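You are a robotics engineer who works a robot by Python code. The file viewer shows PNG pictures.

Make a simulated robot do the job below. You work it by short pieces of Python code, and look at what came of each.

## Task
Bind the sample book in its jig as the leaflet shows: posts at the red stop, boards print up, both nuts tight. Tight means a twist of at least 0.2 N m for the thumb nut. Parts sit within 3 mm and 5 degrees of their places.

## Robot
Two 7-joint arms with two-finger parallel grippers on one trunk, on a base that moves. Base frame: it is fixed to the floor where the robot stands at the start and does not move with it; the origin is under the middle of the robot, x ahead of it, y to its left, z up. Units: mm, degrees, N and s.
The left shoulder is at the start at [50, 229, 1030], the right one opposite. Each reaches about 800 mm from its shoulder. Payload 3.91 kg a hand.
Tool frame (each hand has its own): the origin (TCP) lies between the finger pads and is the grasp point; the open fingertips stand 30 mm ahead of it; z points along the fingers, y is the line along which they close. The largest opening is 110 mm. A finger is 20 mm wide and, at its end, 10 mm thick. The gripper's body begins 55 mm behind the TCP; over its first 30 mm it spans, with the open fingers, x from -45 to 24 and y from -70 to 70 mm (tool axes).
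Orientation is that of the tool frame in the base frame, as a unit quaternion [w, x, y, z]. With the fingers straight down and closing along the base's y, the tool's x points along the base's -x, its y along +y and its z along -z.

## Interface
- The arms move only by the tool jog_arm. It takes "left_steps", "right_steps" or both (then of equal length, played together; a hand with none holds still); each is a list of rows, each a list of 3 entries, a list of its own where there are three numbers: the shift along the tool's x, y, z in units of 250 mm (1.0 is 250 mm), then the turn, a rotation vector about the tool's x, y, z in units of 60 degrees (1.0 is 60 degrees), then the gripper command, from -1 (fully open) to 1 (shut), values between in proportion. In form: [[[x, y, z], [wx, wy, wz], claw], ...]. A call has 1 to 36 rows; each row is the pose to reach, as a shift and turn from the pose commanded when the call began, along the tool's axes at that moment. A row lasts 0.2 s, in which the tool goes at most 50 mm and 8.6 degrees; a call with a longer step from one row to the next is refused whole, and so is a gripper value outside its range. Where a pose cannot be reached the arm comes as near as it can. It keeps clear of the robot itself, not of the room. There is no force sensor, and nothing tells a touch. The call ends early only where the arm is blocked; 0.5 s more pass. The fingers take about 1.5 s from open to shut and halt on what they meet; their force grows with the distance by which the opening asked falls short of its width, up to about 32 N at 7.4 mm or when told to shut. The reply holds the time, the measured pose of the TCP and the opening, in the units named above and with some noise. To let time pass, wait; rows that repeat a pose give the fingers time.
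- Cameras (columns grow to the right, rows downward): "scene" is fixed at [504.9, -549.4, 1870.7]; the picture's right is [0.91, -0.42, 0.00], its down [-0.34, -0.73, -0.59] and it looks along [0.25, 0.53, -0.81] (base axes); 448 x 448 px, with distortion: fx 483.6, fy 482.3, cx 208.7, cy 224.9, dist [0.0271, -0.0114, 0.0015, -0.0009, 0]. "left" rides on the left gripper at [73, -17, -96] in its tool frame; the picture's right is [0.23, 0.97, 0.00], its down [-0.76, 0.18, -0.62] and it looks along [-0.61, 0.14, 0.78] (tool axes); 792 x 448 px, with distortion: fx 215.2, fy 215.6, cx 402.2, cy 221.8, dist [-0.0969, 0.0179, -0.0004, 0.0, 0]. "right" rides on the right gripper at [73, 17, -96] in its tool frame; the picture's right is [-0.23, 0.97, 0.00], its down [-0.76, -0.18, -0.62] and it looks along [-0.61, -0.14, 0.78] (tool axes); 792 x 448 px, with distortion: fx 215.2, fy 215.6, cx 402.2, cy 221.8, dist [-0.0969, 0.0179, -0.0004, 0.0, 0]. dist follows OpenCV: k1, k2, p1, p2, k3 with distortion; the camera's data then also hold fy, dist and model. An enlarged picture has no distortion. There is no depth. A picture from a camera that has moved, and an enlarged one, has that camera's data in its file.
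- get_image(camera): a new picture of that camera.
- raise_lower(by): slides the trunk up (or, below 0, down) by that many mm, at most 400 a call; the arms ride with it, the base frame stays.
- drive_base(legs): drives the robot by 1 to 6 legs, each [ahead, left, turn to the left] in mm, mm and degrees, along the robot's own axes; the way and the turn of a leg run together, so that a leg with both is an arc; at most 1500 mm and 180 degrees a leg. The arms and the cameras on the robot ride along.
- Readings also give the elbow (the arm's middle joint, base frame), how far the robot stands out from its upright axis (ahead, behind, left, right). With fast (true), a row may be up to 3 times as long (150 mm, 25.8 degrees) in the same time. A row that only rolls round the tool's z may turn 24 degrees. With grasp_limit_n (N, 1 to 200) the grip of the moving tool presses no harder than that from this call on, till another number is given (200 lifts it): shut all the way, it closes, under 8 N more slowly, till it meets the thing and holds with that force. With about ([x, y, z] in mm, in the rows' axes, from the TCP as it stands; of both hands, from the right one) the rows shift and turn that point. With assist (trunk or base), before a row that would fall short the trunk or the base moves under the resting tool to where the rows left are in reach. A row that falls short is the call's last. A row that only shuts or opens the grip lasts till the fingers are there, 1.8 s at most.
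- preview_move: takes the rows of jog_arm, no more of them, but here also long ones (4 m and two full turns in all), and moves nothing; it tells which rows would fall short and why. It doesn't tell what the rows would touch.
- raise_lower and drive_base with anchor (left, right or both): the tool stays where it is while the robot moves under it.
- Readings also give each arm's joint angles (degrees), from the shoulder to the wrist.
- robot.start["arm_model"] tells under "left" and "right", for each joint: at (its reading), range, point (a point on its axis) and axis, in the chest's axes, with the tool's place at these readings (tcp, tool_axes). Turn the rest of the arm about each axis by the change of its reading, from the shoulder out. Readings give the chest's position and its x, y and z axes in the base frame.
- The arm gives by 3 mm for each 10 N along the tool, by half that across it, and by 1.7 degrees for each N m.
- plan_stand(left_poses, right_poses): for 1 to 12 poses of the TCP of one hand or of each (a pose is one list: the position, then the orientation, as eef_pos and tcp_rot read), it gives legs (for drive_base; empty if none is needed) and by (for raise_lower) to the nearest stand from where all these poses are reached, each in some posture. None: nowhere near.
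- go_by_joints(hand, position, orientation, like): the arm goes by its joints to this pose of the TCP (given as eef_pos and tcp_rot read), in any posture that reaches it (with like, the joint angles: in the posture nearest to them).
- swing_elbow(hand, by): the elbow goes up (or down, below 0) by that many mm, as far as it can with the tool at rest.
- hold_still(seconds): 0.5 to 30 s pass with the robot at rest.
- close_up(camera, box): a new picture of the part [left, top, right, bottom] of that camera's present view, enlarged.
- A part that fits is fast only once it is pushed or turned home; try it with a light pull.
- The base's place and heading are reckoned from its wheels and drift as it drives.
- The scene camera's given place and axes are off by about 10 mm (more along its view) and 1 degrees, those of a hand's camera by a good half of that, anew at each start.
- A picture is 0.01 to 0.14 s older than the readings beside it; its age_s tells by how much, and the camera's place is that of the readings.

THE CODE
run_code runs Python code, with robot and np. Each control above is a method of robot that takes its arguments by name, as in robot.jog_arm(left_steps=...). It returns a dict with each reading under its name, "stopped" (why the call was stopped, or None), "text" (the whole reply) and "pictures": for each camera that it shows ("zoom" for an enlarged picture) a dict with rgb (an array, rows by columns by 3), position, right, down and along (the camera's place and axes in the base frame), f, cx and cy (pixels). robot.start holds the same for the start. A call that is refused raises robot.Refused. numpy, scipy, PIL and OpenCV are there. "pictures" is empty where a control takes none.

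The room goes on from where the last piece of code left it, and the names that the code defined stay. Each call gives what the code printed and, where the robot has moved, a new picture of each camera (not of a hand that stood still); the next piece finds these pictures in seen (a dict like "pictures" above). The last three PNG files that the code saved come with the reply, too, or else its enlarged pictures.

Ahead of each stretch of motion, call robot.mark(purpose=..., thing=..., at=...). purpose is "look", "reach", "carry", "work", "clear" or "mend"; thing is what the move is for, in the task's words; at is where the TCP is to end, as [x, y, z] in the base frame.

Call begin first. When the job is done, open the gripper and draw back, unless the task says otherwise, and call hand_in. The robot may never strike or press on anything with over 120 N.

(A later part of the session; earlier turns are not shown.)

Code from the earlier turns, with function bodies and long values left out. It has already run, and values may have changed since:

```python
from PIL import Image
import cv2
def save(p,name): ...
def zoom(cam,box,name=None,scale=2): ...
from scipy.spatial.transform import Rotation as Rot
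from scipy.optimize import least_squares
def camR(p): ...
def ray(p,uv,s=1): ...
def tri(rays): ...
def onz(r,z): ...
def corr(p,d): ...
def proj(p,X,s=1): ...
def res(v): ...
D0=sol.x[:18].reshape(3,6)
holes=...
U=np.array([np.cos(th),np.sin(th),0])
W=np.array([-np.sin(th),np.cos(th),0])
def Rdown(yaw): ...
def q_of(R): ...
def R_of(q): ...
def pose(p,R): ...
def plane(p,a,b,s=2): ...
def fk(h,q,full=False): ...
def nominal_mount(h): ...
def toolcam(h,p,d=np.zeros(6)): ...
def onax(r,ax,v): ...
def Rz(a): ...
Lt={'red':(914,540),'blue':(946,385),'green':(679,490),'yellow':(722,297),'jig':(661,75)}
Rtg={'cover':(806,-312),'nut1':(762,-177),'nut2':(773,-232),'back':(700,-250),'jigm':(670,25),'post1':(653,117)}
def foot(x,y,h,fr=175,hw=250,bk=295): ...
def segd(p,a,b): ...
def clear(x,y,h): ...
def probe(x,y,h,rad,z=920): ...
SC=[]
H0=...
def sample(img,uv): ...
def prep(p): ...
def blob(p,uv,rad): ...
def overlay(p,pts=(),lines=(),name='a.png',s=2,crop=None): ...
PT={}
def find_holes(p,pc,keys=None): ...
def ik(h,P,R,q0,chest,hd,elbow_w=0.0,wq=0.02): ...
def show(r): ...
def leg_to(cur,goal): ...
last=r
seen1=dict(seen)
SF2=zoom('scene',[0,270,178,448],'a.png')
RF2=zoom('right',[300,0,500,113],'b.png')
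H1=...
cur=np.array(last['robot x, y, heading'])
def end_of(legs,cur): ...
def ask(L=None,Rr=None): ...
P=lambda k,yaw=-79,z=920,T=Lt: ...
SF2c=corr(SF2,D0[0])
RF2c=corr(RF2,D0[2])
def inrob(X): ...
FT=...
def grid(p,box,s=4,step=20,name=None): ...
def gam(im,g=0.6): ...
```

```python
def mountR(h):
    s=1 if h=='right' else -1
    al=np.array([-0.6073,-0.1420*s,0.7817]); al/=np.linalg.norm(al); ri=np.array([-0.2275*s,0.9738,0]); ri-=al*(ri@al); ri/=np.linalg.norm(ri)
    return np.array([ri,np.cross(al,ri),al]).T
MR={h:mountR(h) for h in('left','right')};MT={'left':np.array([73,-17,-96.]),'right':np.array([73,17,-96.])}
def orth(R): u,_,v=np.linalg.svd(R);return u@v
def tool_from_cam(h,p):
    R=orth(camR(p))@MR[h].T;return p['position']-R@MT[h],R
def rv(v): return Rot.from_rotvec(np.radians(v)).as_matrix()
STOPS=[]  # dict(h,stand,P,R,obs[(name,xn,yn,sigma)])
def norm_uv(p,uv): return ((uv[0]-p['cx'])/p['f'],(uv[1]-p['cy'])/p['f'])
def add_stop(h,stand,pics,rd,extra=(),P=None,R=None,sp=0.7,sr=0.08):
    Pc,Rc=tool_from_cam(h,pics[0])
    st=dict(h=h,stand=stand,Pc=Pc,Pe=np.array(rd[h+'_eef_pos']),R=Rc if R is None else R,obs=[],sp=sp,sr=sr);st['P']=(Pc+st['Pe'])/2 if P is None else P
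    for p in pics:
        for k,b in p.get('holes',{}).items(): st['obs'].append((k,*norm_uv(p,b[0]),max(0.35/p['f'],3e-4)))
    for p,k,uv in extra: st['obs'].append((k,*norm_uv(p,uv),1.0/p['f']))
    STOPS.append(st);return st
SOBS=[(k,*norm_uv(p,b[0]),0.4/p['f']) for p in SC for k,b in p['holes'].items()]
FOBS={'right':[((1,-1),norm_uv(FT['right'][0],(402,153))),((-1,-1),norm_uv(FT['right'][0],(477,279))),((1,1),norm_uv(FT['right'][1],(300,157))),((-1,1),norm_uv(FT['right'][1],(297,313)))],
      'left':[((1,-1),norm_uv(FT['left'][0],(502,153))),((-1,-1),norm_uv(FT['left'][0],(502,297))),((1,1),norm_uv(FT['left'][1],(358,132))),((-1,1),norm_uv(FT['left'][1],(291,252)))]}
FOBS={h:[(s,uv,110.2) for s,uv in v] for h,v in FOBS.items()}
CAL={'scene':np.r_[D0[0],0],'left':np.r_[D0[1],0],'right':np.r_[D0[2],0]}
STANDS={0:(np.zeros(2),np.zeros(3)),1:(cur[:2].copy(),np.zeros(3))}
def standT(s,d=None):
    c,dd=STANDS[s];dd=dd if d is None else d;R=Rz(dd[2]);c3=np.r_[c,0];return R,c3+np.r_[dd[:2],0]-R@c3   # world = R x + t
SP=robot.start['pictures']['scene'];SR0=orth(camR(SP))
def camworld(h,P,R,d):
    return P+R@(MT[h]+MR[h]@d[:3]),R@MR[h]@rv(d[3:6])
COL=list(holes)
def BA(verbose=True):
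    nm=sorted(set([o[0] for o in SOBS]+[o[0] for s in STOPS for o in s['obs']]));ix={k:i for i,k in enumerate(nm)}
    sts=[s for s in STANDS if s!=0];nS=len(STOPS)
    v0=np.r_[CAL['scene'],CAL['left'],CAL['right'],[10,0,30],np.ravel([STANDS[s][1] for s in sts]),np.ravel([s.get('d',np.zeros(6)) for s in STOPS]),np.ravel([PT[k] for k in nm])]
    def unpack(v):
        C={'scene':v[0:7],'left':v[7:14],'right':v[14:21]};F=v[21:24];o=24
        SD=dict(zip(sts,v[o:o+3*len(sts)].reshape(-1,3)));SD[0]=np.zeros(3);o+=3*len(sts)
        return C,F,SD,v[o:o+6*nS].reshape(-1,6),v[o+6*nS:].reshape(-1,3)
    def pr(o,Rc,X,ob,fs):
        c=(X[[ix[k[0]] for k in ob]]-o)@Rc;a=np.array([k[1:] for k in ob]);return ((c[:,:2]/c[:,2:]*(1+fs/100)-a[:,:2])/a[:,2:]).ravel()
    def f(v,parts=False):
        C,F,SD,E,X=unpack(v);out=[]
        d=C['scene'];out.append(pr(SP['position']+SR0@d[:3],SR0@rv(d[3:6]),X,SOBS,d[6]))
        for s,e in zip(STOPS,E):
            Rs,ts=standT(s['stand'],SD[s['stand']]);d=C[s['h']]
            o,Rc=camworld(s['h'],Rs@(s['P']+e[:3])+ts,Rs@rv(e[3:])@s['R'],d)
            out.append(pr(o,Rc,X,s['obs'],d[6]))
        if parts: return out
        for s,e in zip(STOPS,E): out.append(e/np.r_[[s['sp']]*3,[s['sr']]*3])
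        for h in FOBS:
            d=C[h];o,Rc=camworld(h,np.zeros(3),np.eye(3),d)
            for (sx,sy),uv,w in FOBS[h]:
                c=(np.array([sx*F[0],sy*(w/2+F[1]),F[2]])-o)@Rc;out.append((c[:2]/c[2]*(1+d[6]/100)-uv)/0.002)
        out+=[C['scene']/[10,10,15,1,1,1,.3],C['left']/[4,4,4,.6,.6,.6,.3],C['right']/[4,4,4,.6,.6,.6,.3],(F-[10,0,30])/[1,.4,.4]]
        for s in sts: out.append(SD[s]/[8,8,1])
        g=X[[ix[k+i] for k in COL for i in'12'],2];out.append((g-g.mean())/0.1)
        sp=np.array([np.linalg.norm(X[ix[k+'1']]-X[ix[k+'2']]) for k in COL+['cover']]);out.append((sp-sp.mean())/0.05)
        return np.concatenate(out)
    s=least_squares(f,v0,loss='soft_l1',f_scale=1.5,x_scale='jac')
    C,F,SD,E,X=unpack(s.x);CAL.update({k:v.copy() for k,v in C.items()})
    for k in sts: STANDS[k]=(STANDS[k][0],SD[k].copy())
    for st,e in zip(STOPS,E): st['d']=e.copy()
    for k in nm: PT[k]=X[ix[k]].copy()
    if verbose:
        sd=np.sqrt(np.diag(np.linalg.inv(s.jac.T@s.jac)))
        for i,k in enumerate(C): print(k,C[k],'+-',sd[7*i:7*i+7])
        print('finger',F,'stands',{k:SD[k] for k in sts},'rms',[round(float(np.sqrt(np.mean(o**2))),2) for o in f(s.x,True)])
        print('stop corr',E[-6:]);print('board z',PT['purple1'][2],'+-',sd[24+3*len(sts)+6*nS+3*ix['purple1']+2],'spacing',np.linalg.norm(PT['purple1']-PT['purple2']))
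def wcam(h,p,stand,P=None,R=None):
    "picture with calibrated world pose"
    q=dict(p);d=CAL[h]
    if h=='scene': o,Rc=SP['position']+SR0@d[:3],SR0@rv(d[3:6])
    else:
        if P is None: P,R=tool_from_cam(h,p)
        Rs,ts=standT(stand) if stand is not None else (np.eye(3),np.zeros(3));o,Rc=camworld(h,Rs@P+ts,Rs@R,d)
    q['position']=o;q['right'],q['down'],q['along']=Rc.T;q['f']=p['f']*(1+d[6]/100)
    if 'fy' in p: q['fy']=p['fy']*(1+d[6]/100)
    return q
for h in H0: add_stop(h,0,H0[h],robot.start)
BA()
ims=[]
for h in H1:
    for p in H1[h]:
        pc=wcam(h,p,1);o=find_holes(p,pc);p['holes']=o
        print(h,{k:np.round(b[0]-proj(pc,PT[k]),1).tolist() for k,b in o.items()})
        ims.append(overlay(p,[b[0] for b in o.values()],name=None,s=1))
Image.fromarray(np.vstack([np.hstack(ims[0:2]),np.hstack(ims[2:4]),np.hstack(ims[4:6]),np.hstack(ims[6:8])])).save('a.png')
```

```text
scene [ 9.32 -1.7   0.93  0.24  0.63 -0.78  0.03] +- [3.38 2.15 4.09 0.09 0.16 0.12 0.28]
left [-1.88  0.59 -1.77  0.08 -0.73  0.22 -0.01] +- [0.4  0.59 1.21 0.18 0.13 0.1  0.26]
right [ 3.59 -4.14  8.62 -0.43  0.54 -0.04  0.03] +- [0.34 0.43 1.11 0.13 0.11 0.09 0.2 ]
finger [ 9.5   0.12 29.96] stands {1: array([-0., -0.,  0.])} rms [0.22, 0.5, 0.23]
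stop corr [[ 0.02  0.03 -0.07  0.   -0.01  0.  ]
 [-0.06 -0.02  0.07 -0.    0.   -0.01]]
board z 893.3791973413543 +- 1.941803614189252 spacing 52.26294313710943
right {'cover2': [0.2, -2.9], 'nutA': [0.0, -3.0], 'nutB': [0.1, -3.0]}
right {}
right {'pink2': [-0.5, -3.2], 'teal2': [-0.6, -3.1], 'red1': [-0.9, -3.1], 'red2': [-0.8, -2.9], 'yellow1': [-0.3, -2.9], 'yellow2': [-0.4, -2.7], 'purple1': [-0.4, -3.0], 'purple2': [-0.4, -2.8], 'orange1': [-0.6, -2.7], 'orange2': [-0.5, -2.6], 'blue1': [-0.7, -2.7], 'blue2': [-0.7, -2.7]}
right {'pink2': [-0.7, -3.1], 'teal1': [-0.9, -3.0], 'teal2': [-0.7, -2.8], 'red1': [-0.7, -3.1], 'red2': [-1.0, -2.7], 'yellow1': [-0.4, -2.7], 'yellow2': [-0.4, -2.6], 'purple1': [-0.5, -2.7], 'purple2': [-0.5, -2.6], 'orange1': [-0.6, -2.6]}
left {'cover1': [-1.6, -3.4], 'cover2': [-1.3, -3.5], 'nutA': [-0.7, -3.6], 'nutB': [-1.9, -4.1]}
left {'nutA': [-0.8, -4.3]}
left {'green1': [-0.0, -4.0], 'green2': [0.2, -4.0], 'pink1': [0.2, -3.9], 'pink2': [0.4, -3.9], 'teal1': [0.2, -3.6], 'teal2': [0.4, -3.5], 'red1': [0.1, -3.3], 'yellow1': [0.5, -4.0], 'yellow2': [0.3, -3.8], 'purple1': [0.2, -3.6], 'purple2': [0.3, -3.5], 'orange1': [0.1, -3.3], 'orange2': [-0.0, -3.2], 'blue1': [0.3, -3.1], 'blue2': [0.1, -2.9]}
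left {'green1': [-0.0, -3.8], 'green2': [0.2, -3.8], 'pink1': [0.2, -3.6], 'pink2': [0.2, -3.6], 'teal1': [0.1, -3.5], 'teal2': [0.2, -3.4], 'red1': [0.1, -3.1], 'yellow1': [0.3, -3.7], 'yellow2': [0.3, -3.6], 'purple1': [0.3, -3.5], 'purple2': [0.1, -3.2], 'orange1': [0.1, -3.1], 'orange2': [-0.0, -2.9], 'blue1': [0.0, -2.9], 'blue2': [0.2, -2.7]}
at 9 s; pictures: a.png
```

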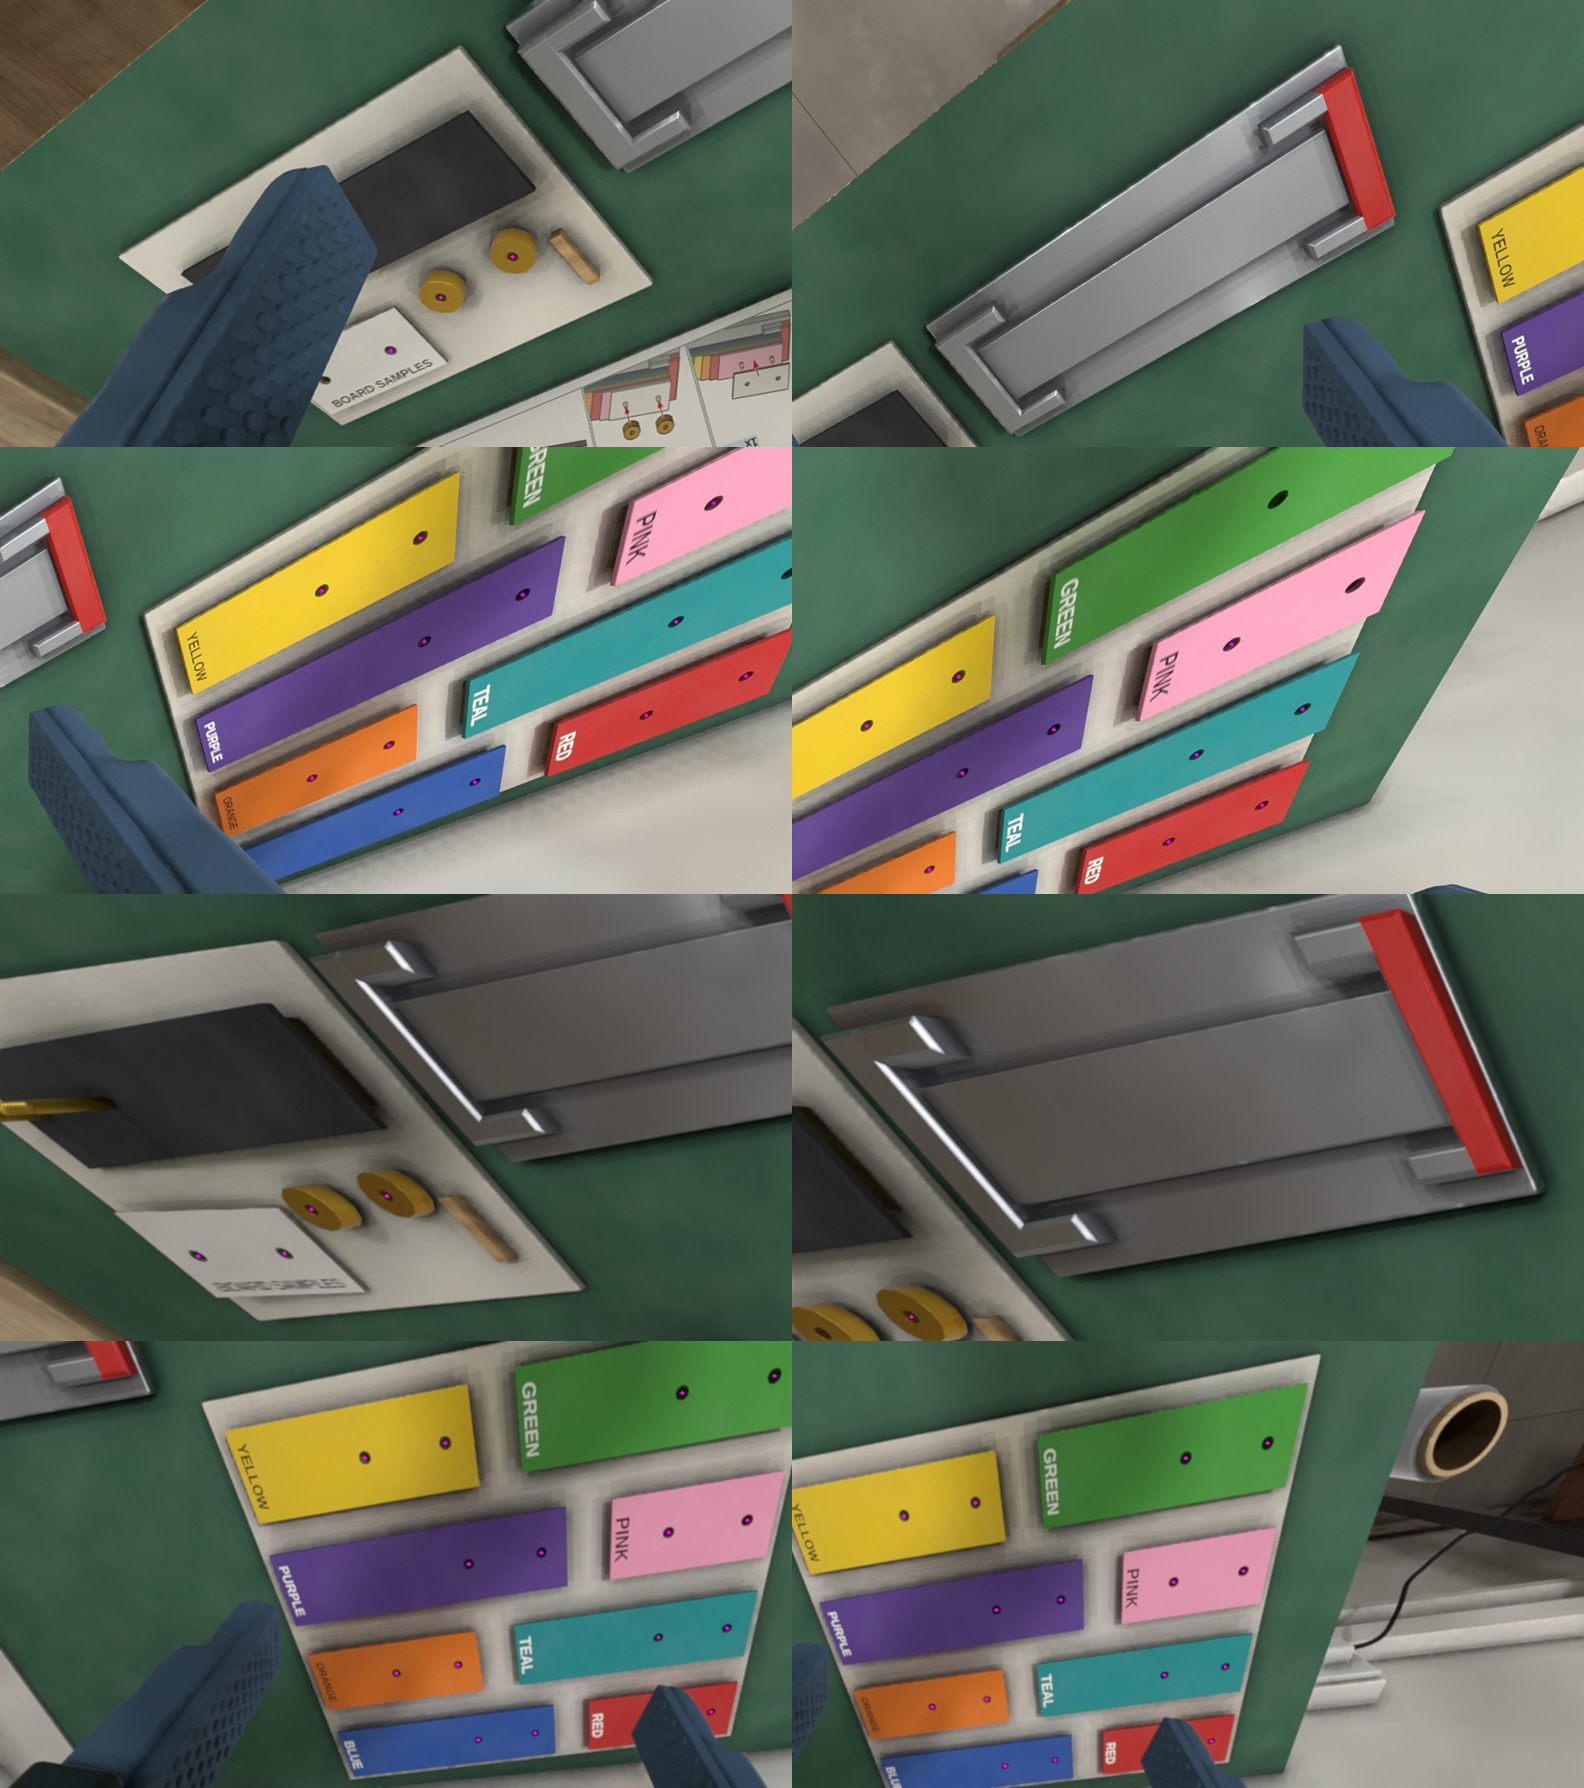

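```python
for h in H1: add_stop(h,1,H1[h],last)
BA()
for k in PT: print(k,PT[k])
JR=[zoom('right',[440,68,540,143]),zoom('right',[340,135,440,210])]
Image.fromarray(np.vstack([cv2.resize(p['rgb'],None,fx=2,fy=2,interpolation=cv2.INTER_CUBIC) for p in JR])).save('a.png')
Image.fromarray(np.hstack([cv2.resize(p['rgb'],None,fx=2,fy=2,interpolation=cv2.INTER_CUBIC) for p in SC[6:8]])).save('b.png')
Image.fromarray(np.hstack([cv2.resize(gam(p['rgb']),None,fx=2,fy=2,interpolation=cv2.INTER_CUBIC) for p in (SC[8],SC[11])])).save('c.png')
```

```text
scene [10.75 -0.14  2.75  0.29  0.51 -0.73  0.14] +- [2.04 1.68 3.67 0.07 0.09 0.09 0.27]
left [-2.07  0.85 -1.91  0.18 -0.67  0.23  0.06] +- [0.32 0.46 1.2  0.12 0.1  0.08 0.24]
right [ 3.5  -4.07  8.64 -0.4   0.57 -0.06 -0.01] +- [0.28 0.39 1.1  0.1  0.09 0.08 0.16]
finger [ 9.5   0.14 29.96] stands {1: array([ 1.11, -0.02, -0.05])} rms [0.25, 0.5, 0.31, 0.19, 0.29]
stop corr [[ 0.23  0.14 -0.71 -0.01  0.03 -0.  ]
 [-0.29 -0.13  0.07 -0.03  0.01 -0.02]
 [-0.31 -0.04  0.36  0.   -0.05  0.01]
 [ 0.32  0.04  0.18  0.03 -0.01  0.01]]
board z 892.9657506928565 +- 1.6311972400088905 spacing 52.2300124198557
green1 [671.74 539.15 892.98]
green2 [682.37 488.01 892.98]
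pink1 [750.35 555.42 892.99]
pink2 [761.02 504.29 892.96]
teal1 [829.02 571.82 892.96]
teal2 [839.63 520.68 892.98]
red1 [907.69 588.23 892.99]
red2 [918.39 537.1  892.96]
yellow1 [715.13 347.76 892.98]
yellow2 [725.81 296.62 892.98]
purple1 [778.96 418.26 892.97]
purple2 [789.55 367.12 892.99]
orange1 [872.45 363.31 892.98]
orange2 [883.13 312.18 892.98]
blue1 [939.21 436.79 892.97]
blue2 [949.92 385.67 892.97]
cover1 [ 814.7  -344.68  892.37]
cover2 [ 811.79 -292.78  887.42]
nutA [ 768.64 -176.03  895.89]
nutB [ 779.29 -231.21  896.02]
at 9 s; pictures: a.png, b.png, c.png
```

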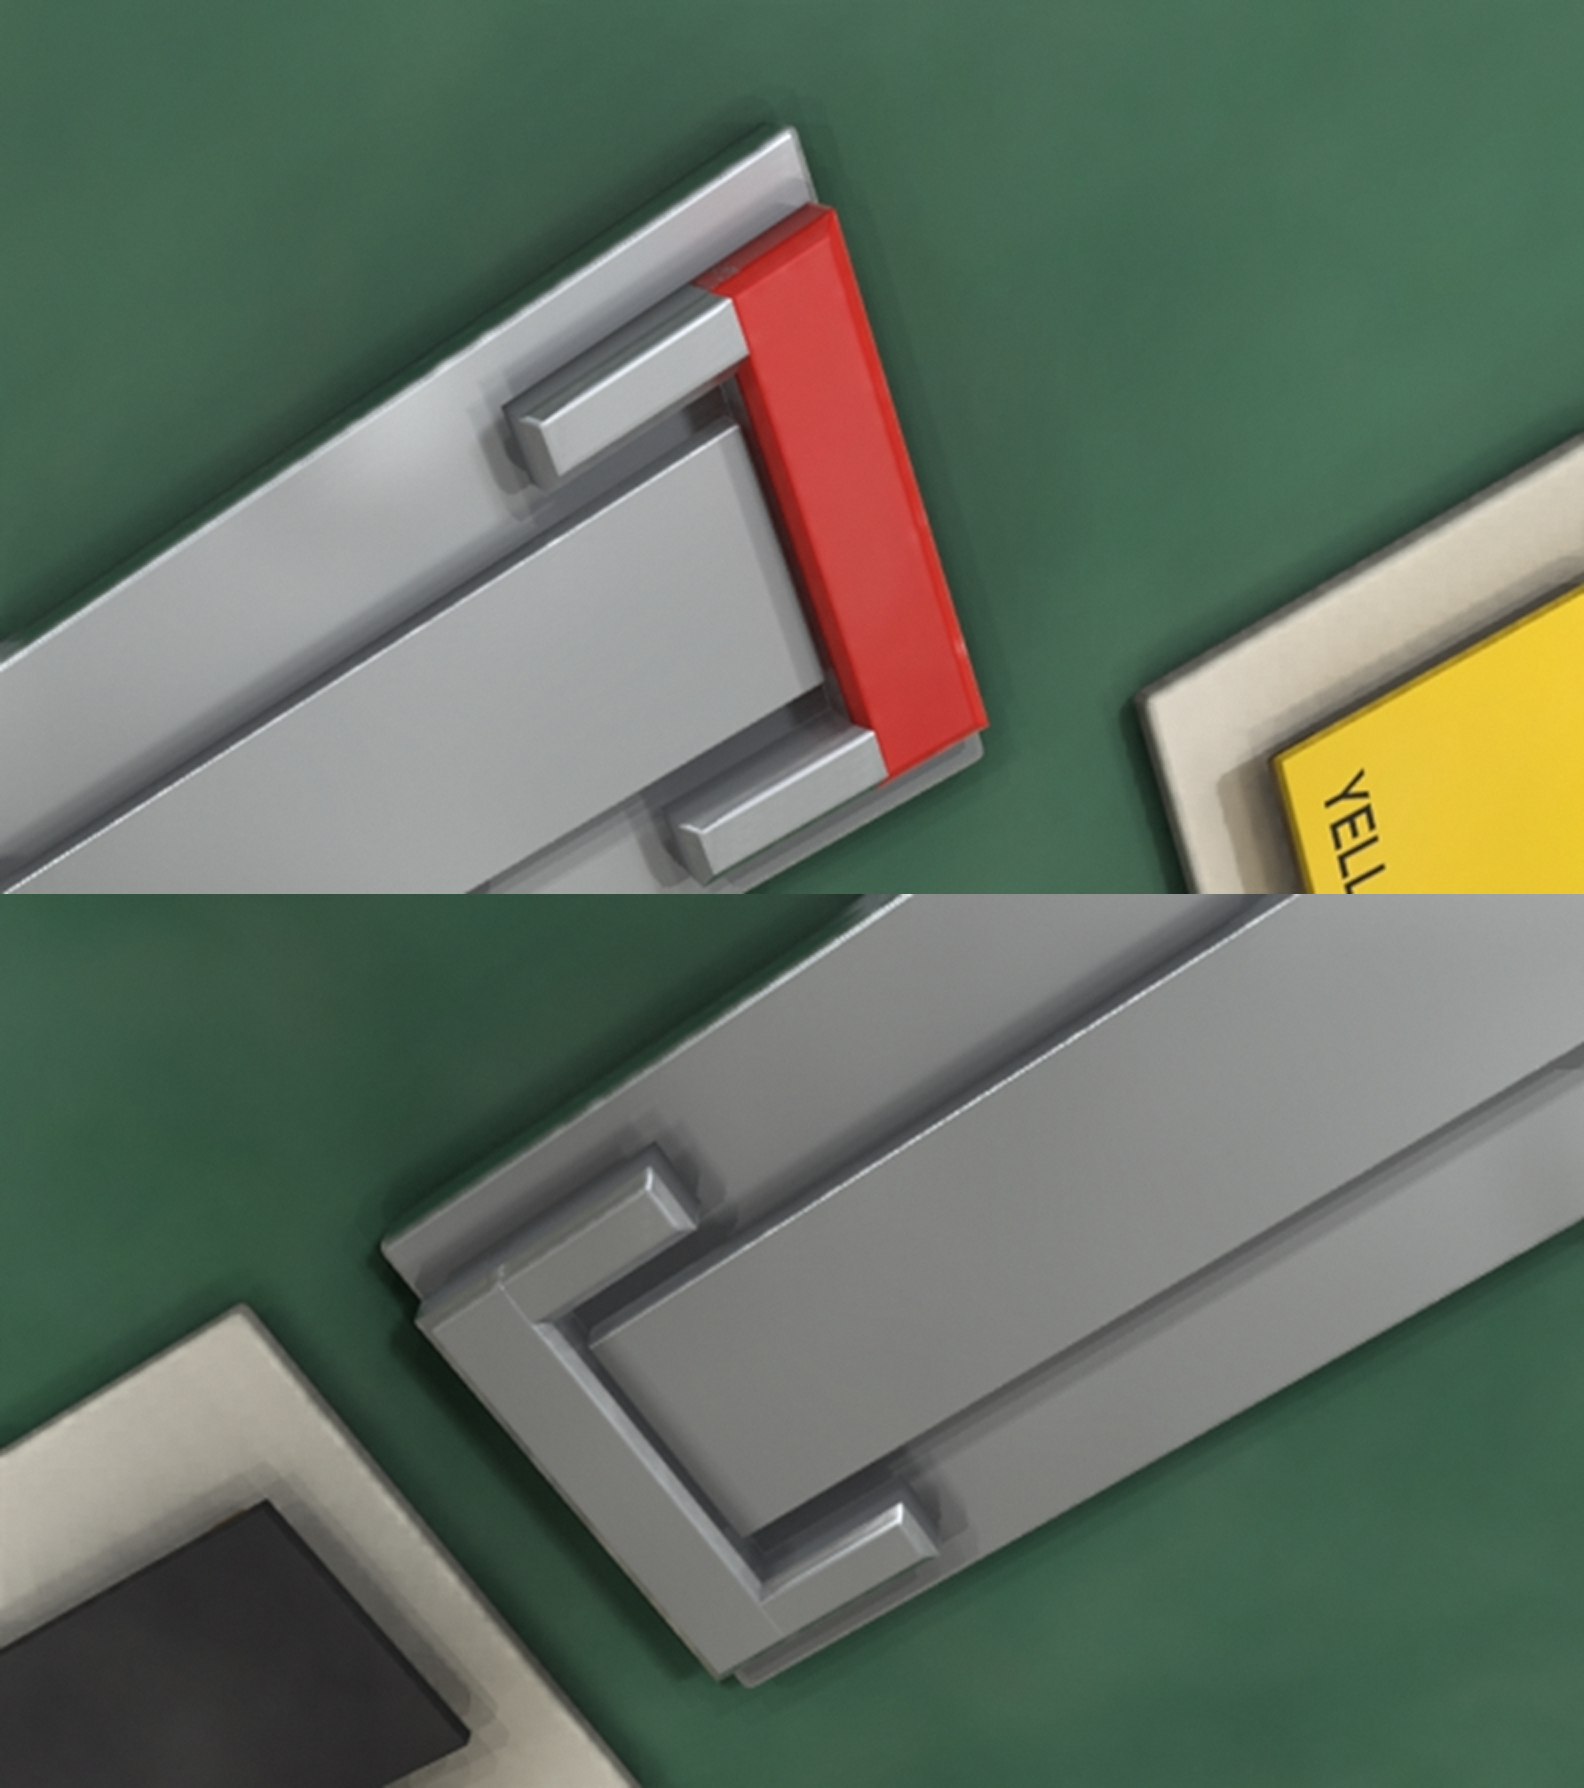

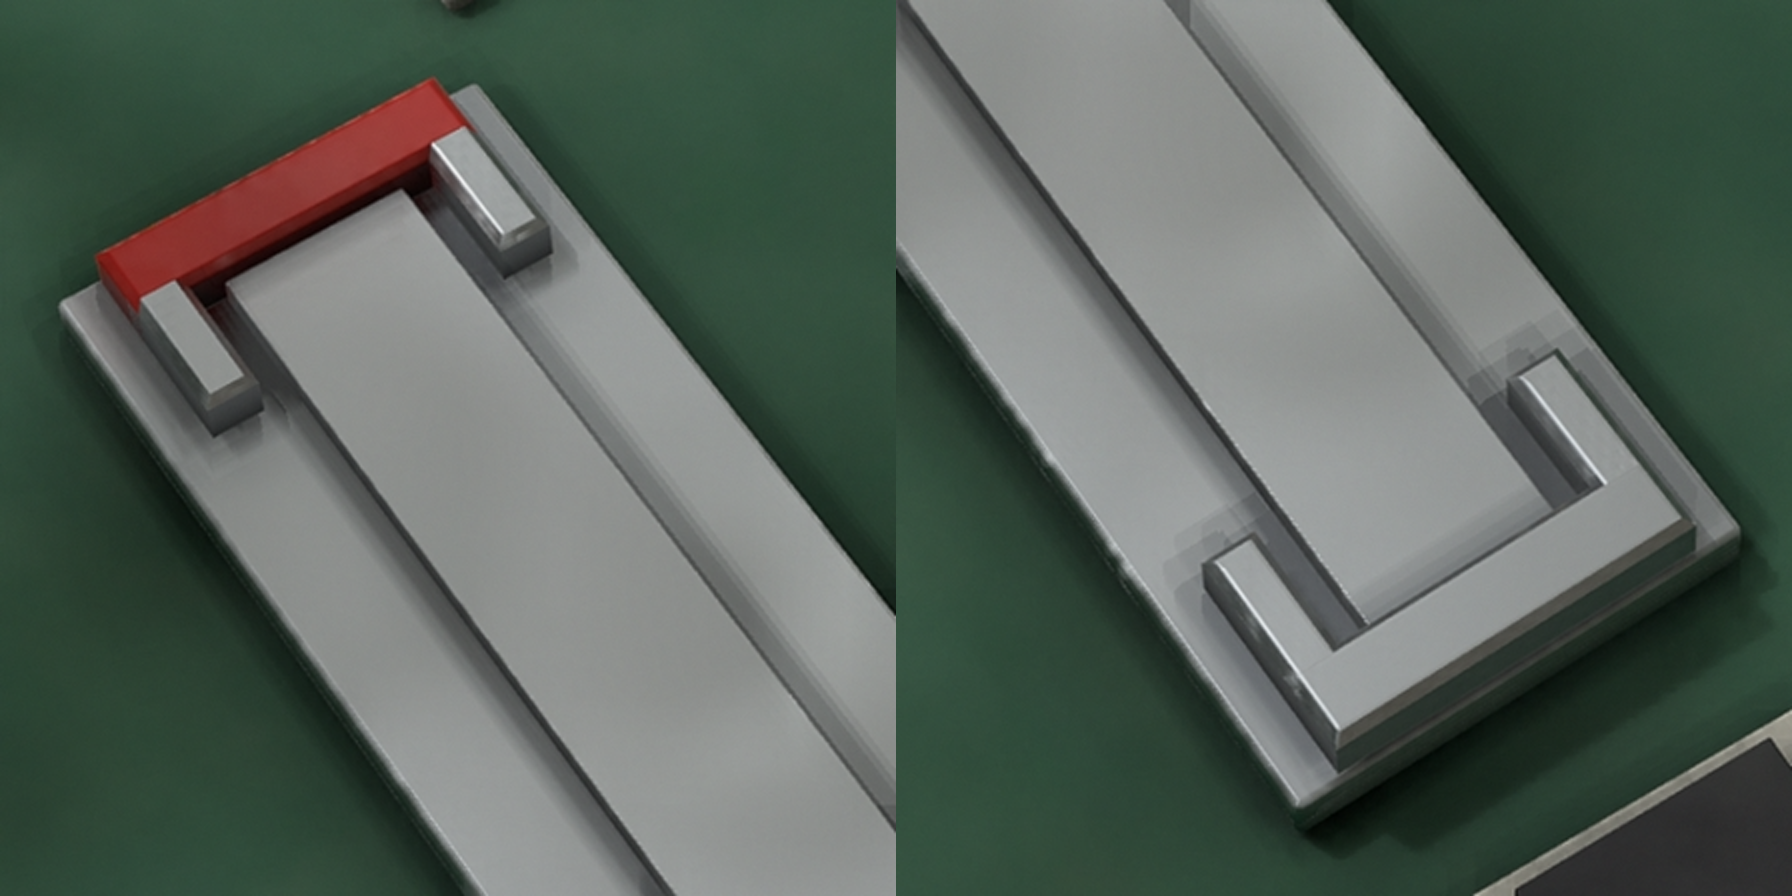

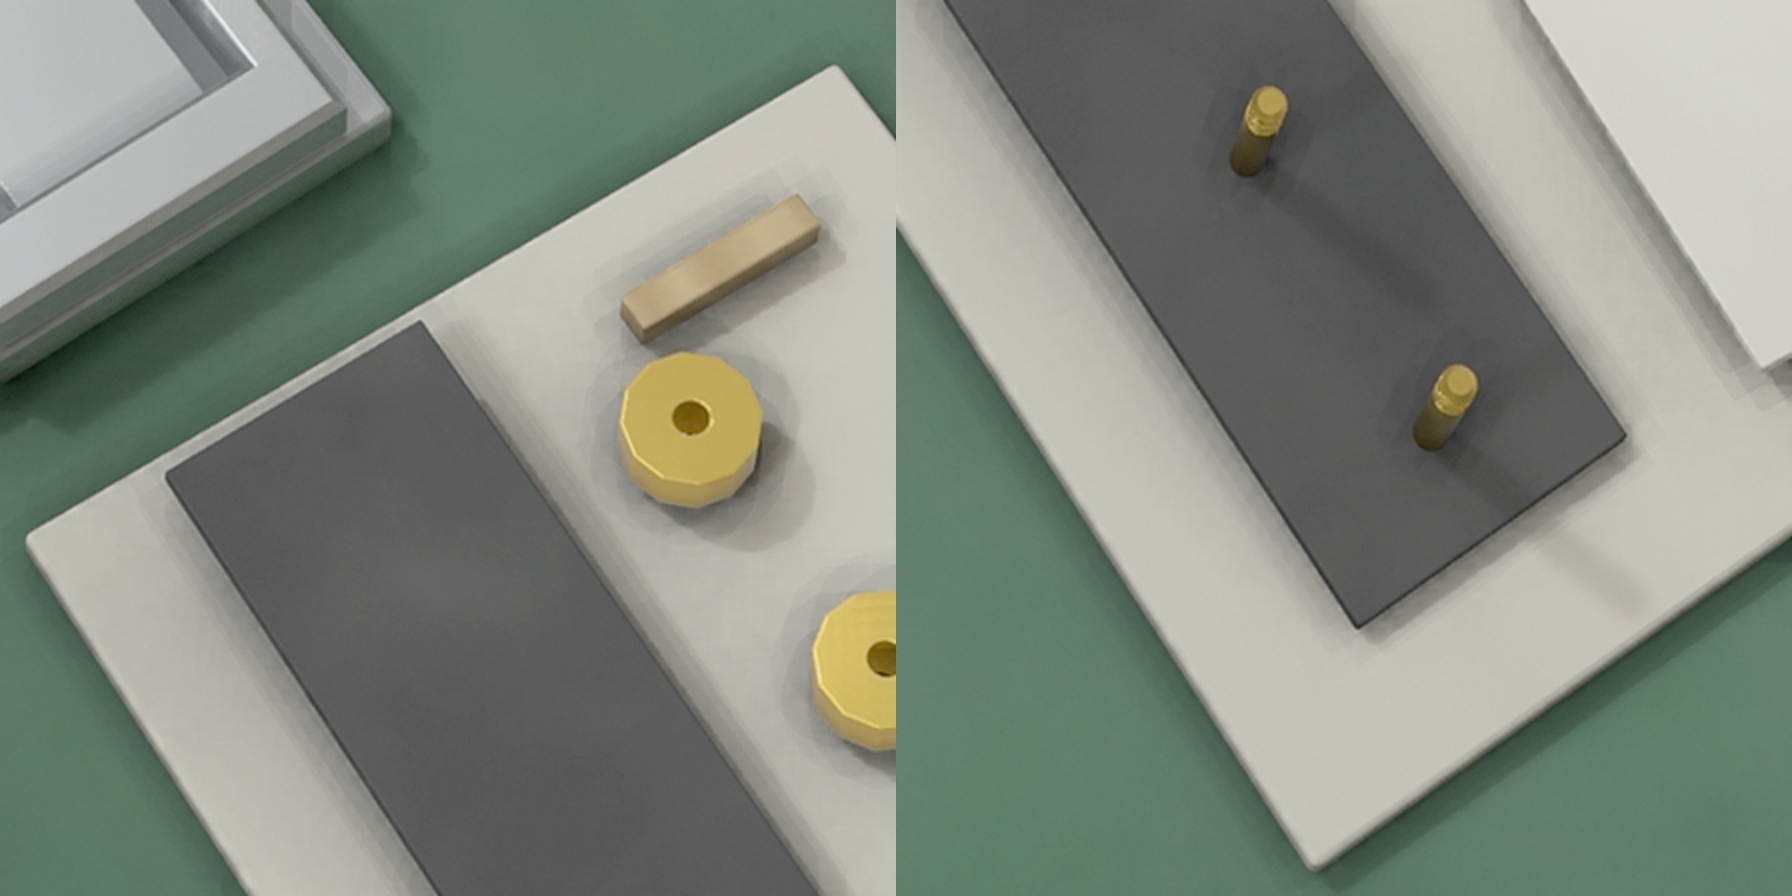

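```python
def stopcam(i,p):
    s=STOPS[i];return wcam(s['h'],p,s['stand'],s['P']+s['d'][:3],rv(s['d'][3:])@s['R'])
print([(s['h'],s['stand']) for s in STOPS])
j0,j1=[stopcam(2,p) for p in JR];s6,s7,s8,s11=[wcam('scene',SC[i],0) for i in(6,7,8,11)]
r0=stopcam(0,H0['right'][0]);f0=stopcam(2,FT['right'][0]);l0=stopcam(1,H0['left'][0])
JO={'nSi':[(j0,(749,352)),(s6,(176,280))],'nSo':[(j0,(731,299)),(s6,(141,297))],'nSif':[(j0,(561,475)),(s6,(243,375))],'nSof':[(j0,(541,422)),(s6,(210,394))],
'fSi':[(j0,(874,732)),(s6,(434,145))],'fSo':[(j0,(889,776)),(s6,(466,127))],'fSif':[(j0,(703,829)),(s6,(505,235))],'fSof':[(j0,(719,872)),(s6,(536,217))],
'bedSn':[(j0,(738,427)),(s6,(229,288))],'bedSf':[(j0,(823,682)),(s6,(401,190))],
'nEi':[(j1,(537,431)),(s7,(440,651))],'fEi':[(j1,(762,708)),(s7,(709,484))],'nEof':[(j1,(647,293)),(s7,(322,561))],'nEif':[(j1,(684,340)),(s7,(357,540))],'fEif':[(j1,(896,628)),(s7,(628,374))],'fEof':[(j1,(923,668)),(s7,(659,355))],
'gbaseN':[(j0,(503,407)),(s6,(216,436))],'chamN':[(j0,(541,487)),(s6,(258,383))],'chamF':[(j0,(679,826)),(s6,(502,250))],
'baseEn':[(j1,(385,352)),(s7,(402,807))],'baseSn':[(j0,(792,130)),(s6,(62,304))]}
JP={}
for k,v in JO.items():
    X,e=tri([ray(p,u,2) for p,u in v]);JP[k]=X;print(k,X,e,np.array([X@U,X@W]))
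BO={'bLn':[(s8,(166,475),2),(f0,(610,74),1),(r0,(605,144),1)],'bLf':[(s8,(421,321),2),(f0,(706,185),1),(r0,(650,231),1)],
'bPn':[(s11,(462,625),2),(f0,(192,310),1),(r0,(143,256),1)],'bPf':[(s11,(729,434),2),(r0,(209,328),1)],
'p2':[(s11,(373,102),2),(r0,(288,327),1),(l0,(219,201),1)],'p1':[(s11,(564,381),2),(r0,(186,348),1),(l0,(117,190),1)],
'trayLn':[(s8,(27,540),2),(stopcam(2,H1['right'][0]),(461,47),1)],'trayPn':[(s11,(420,866),2),(f0,(101,286),1)],'trayLf':[(s8,(835,66),2),(stopcam(2,H1['right'][0]),(651,283),1)]}
for k,v in BO.items():
    X,e=tri([ray(*a) for a in v]);JP[k]=X;print(k,X,e)
print(np.linalg.norm(JP['bLn']-JP['bPn']),np.linalg.norm(JP['bLf']-JP['bPf']),np.linalg.norm(JP['bLn']-JP['bLf']),np.linalg.norm(JP['bPn']-JP['bPf']),np.linalg.norm(JP['nSi']-JP['nEi']),np.linalg.norm(JP['fSi']-JP['fEi']),np.linalg.norm(JP['nSi']-JP['fSi']),np.linalg.norm(JP['nEi']-JP['fEi']))
```

```text
[('right', 0), ('left', 0), ('right', 1), ('left', 1)]
nSi [623.4  136.81 898.7 ] [0.0, 0.0] [638.05  15.35]
nSo [615.54 135.03 899.72] [0.1, 0.1] [629.99  15.1 ]
nSif [628.28 108.86 899.35] [0.3, 0.3] [637.51 -13.02]
nSof [620.69 107.68 898.54] [0.1, 0.1] [629.83 -12.73]
fSi [683.42 147.83 898.44] [0.3, 0.3] [699.07  14.71]
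fSo [691.03 149.19 898.87] [0.3, 0.3] [706.8   14.59]
fSif [688.8  121.04 897.35] [0.1, 0.1] [699.24 -12.61]
fSof [696.16 122.07 898.43] [0.3, 0.3] [706.66 -13.01]
bedSn [633.9  135.83 891.6 ] [0.5, 0.5] [648.17  12.38]
bedSf [673.86 142.17 895.24] [0.4, 0.4] [688.61  10.98]
nEi [666.02 -91.1  899.1 ] [0.1, 0.1] [ 636.4  -216.51]
fEi [725.25 -79.98 899.32] [0.2, 0.2] [ 696.67 -216.9 ]
nEof [652.85 -65.1  898.98] [0.1, 0.1] [ 628.43 -188.47]
nEif [661.08 -63.4  898.85] [0.5, 0.5] [ 636.83 -188.37]
fEif [720.17 -52.75 899.76] [0.3, 0.3] [ 696.87 -189.2 ]
fEof [727.62 -51.54 900.78] [0.4, 0.4] [ 704.42 -189.43]
gbaseN [619.58 105.28 887.02] [0.0, 0.0] [628.28 -14.87]
chamN [629.86 106.42 897.87] [0.5, 0.5] [638.59 -15.72]
chamF [686.78 117.49 897.65] [0.1, 0.1] [696.58 -15.71]
baseEn [ 649.64 -111.23  886.23] [0.1, 0.1] [ 616.48 -233.15]
baseSn [601.61 149.76 885.93] [0.1, 0.1] [619.13  32.22]
bLn [ 677.57 -147.77  897.8 ] [0.3, 0.4, 0.5]
bLf [ 731.14 -140.01  898.61] [0.5, 1.1, 0.8]
bPn [ 710.86 -370.49  884.58] [0.2, 0.1, 0.2]
bPf [ 764.81 -362.38  885.36] [0.1, 0.1]
p2 [ 727.46 -299.5   924.96] [0.3, 0.7, 0.5]
p1 [ 735.11 -351.11  921.42] [0.5, 0.8, 0.9]
trayLn [ 652.69 -141.02  878.38] [0.2, 0.2]
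trayPn [ 688.45 -399.42  880.49] [0.1, 0.1]
trayLf [ 830.04 -116.84  880.91] [0.3, 0.3]
225.58086036279144 225.29180130894858 54.131593909364426 54.556409185226265 231.8697112433555 231.6248461067097 61.022143686594504 60.26568017910529
at 9 s; pictures: none, as the robot has not moved
```

```python
def Rof(v): return Rdown(v[3])@rv([0,v[4],0])@rv([v[5],0,0])
def vec_of(P,R,near=0):
    e=Rot.from_matrix(Rdown(0).T@R).as_euler('ZYX',degrees=True);yaw=-e[0];yaw+=360*np.round((near-yaw)/360)
    return np.r_[P,yaw,e[1],e[2]]
CMD={};STAND=1
for h,i in(('right',2),('left',3)):
    s=STOPS[i];CMD[h]=np.r_[vec_of(s['P']+s['d'][:3],rv(s['d'][3:])@s['R'],170),110]
def to_rk(v,stand=None):
    "world pose vector -> reckoned frame of the present stand"
    st=STAND if stand is None else stand;Rs,ts=standT(st);v=np.array(v,float);v[:3]=Rs.T@(v[:3]-ts);v[3]-=STANDS[st][1][2];return v
def to_w(v):
    Rs,ts=standT(STAND);v=np.array(v,float);v[:3]=Rs@v[:3]+ts;v[3]+=STANDS[STAND][1][2];return v
def traj(v0,wps,sm=2.0,wmax=8.0):
    "wps: (vector7, speed mm/row[, min rows]); rounded corners, soft start and stop"
    T=[0];V=[np.array(v0,float)]
    for w in wps:
        v=np.array(w[0],float);d=v-V[-1];n=max(np.linalg.norm(d[:3])/w[1],np.linalg.norm(d[3:6])/wmax,w[2] if len(w)>2 else 0,0.05)
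        T.append(T[-1]+n);V.append(v)
    V=np.array(V);N=int(np.ceil(T[-1]+sm-1e-6));T=np.array(T)*(N-sm)/T[-1]
    out=[]
    for k in range(1,N+1):
        ts=np.linspace(k-sm,k,21);out.append([np.interp(ts,T,V[:,j]).mean() for j in range(7)])
    return np.array(out)
def rows_of(v0,tr):
    R0=Rof(v0);rows=[];prev=np.zeros(3)
    for v in tr:
        r=Rot.from_matrix(R0.T@Rof(v)).as_rotvec();a=np.linalg.norm(r)
        if a>1e-6:
            alt=r*(a-2*np.pi)/a
            if np.linalg.norm(alt-prev)<np.linalg.norm(r-prev): r=alt
        prev=r
        rows.append([(R0.T@(v[:3]-v0[:3])/250).tolist(),(np.degrees(r)/60).tolist(),float(np.clip(1-v[6]/55,-1,1))])
    return rows
LOG=[]
def play(trs,preview=False,**kw):
    global last
    n=max(len(t) for t in trs.values())
    trs={h:np.vstack([t,np.repeat(t[-1:],n-len(t),0)]) for h,t in trs.items()}
    if preview:
        idx=np.unique(np.linspace(0,n-1,min(n,36)).round().astype(int))
        print(n,'rows',robot.preview_move(**{h+'_steps':rows_of(CMD[h],t[idx]) for h,t in trs.items()})['text']);return
    for a in range(0,n,36):
        r=robot.jog_arm(**{h+'_steps':rows_of(CMD[h],t[a:a+36]) for h,t in trs.items()},**kw);last=r
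        for h,t in trs.items(): CMD[h]=t[a:a+36][-1].copy()
        if r['stopped']: print('STOPPED',r['text']);break
    for h in trs:
        m=vec_of(r[h+'_eef_pos'],R_of(r[h+'_tcp_rot']),CMD[h][3]);LOG.append((h,CMD[h].copy(),m,r['time']))
        print(h,'rows',n,'cmd',CMD[h],'err',m-CMD[h][:6],'w',r[h+'_width'],'q',r[h+'_joint angles'],'chest',r['chest position'])
    return r
def V(p,yaw,w,pitch=0,roll=0): return np.array([*p,yaw,pitch,roll,w],float)
def back(v,d): # d mm back along the tool's z
    v=np.array(v,float);v[:3]-=Rof(v)[:,2]*d;return v
def up(v,d): v=np.array(v,float);v[2]+=d;return v
def wid(v,w): v=np.array(v,float);v[6]=w;return v
def mark(purpose,thing,v): robot.mark(purpose=purpose,thing=thing,at=[float(x) for x in v[:3]])
Pe=(JP['bPn']+JP['bPf'])/2;Le=(JP['bLn']+JP['bLf'])/2;ax=(Le-Pe)/np.linalg.norm(Le-Pe)
yawB=np.degrees(np.arctan2(ax[1],ax[0]));pitB=np.degrees(np.arcsin(ax[2]))
G=V(Pe+ax*142,yawB,67,pitch=pitB);print(Rof(G)[:,0],ax)
G=back(G,23.0);print(G,[Rof(G).T@(PT[k]-G[:3]) for k in('nutA','nutB')])
pre=to_rk(back(G,45));mid=up(pre,50)
tr=traj(CMD['right'],[(mid,42),(pre,25)]);play({'right':tr},preview=True)
print(CMD)
```

```text
[-0.15  0.99  0.06] [-0.15  0.99  0.06]
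[ 716.95 -227.59  916.27   98.56    3.36    0.     67.  ] [array([42.03, 58.78, 22.89]), array([-14.02,  61.11,  19.45])]
13 rows every row is in reach
{'right': array([ 593.89,   -0.05, 1176.44,  170.3 ,    0.  ,    0.03,  110.  ]), 'left': array([ 742.7 ,  363.73, 1158.69,  170.28,   -0.03,   -0.02,  110.  ])}
at 9 s; pictures: scene
```

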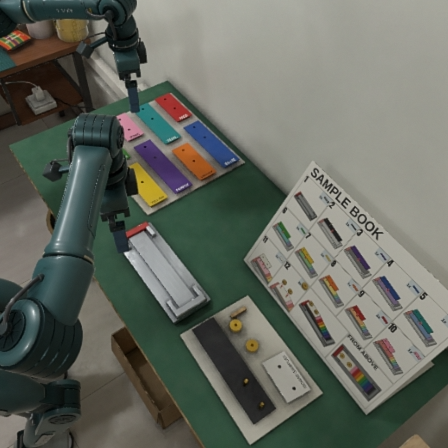

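```python
mark('reach','back board with the posts',to_rk(G))
r=play({'right':tr})
pics=[zoom('right',b) for b in([250,20,560,195],[300,130,560,277],[480,40,700,200])]
Pc,Rc=tool_from_cam('right',pics[0]);print(vec_of(Pc,Rc,100)-CMD['right'][:6])
ims=[]
for p in pics:
    pc=wcam('right',p,1);o=find_holes(p,pc,['nutA','nutB','cover1','cover2']);p['holes']=o
    print({k:np.round((b[0]-proj(pc,PT[k]))/p['f']*((PT[k]-pc['position'])@pc['along']),2).tolist() for k,b in o.items()})
    ims.append(overlay(p,[b[0] for b in o.values()]+[proj(pc,JP[k]) for k in('p1','p2')],[proj(pc,np.array([JP[k] for k in('bLn','bLf','bPf','bPn','bLn')]))],name=None,s=2))
Image.fromarray(np.vstack(ims[:2])).save('a.png')
```

```text
right rows 13 cmd [ 716.55 -229.76  961.19   98.6     3.36    0.     67.  ] err [-1.05 -0.74  0.01  0.09  0.03 -0.26] w 66.6 q [100.6, 40.9, -109.5, 69.2, -74.7, 80.7, -82.9] chest [207.7, 155.4, 1153.0]
[-0.64 -2.03 -0.12  0.11 -0.11 -0.12]
{'nutA': [-1.58, 0.32], 'nutB': [-1.64, 0.86]}
{'nutB': [-1.38, 0.67]}
{'nutA': [-1.58, 0.33], 'nutB': [-1.44, 0.63]}
at 12 s; pictures: scene, right, a.png
```

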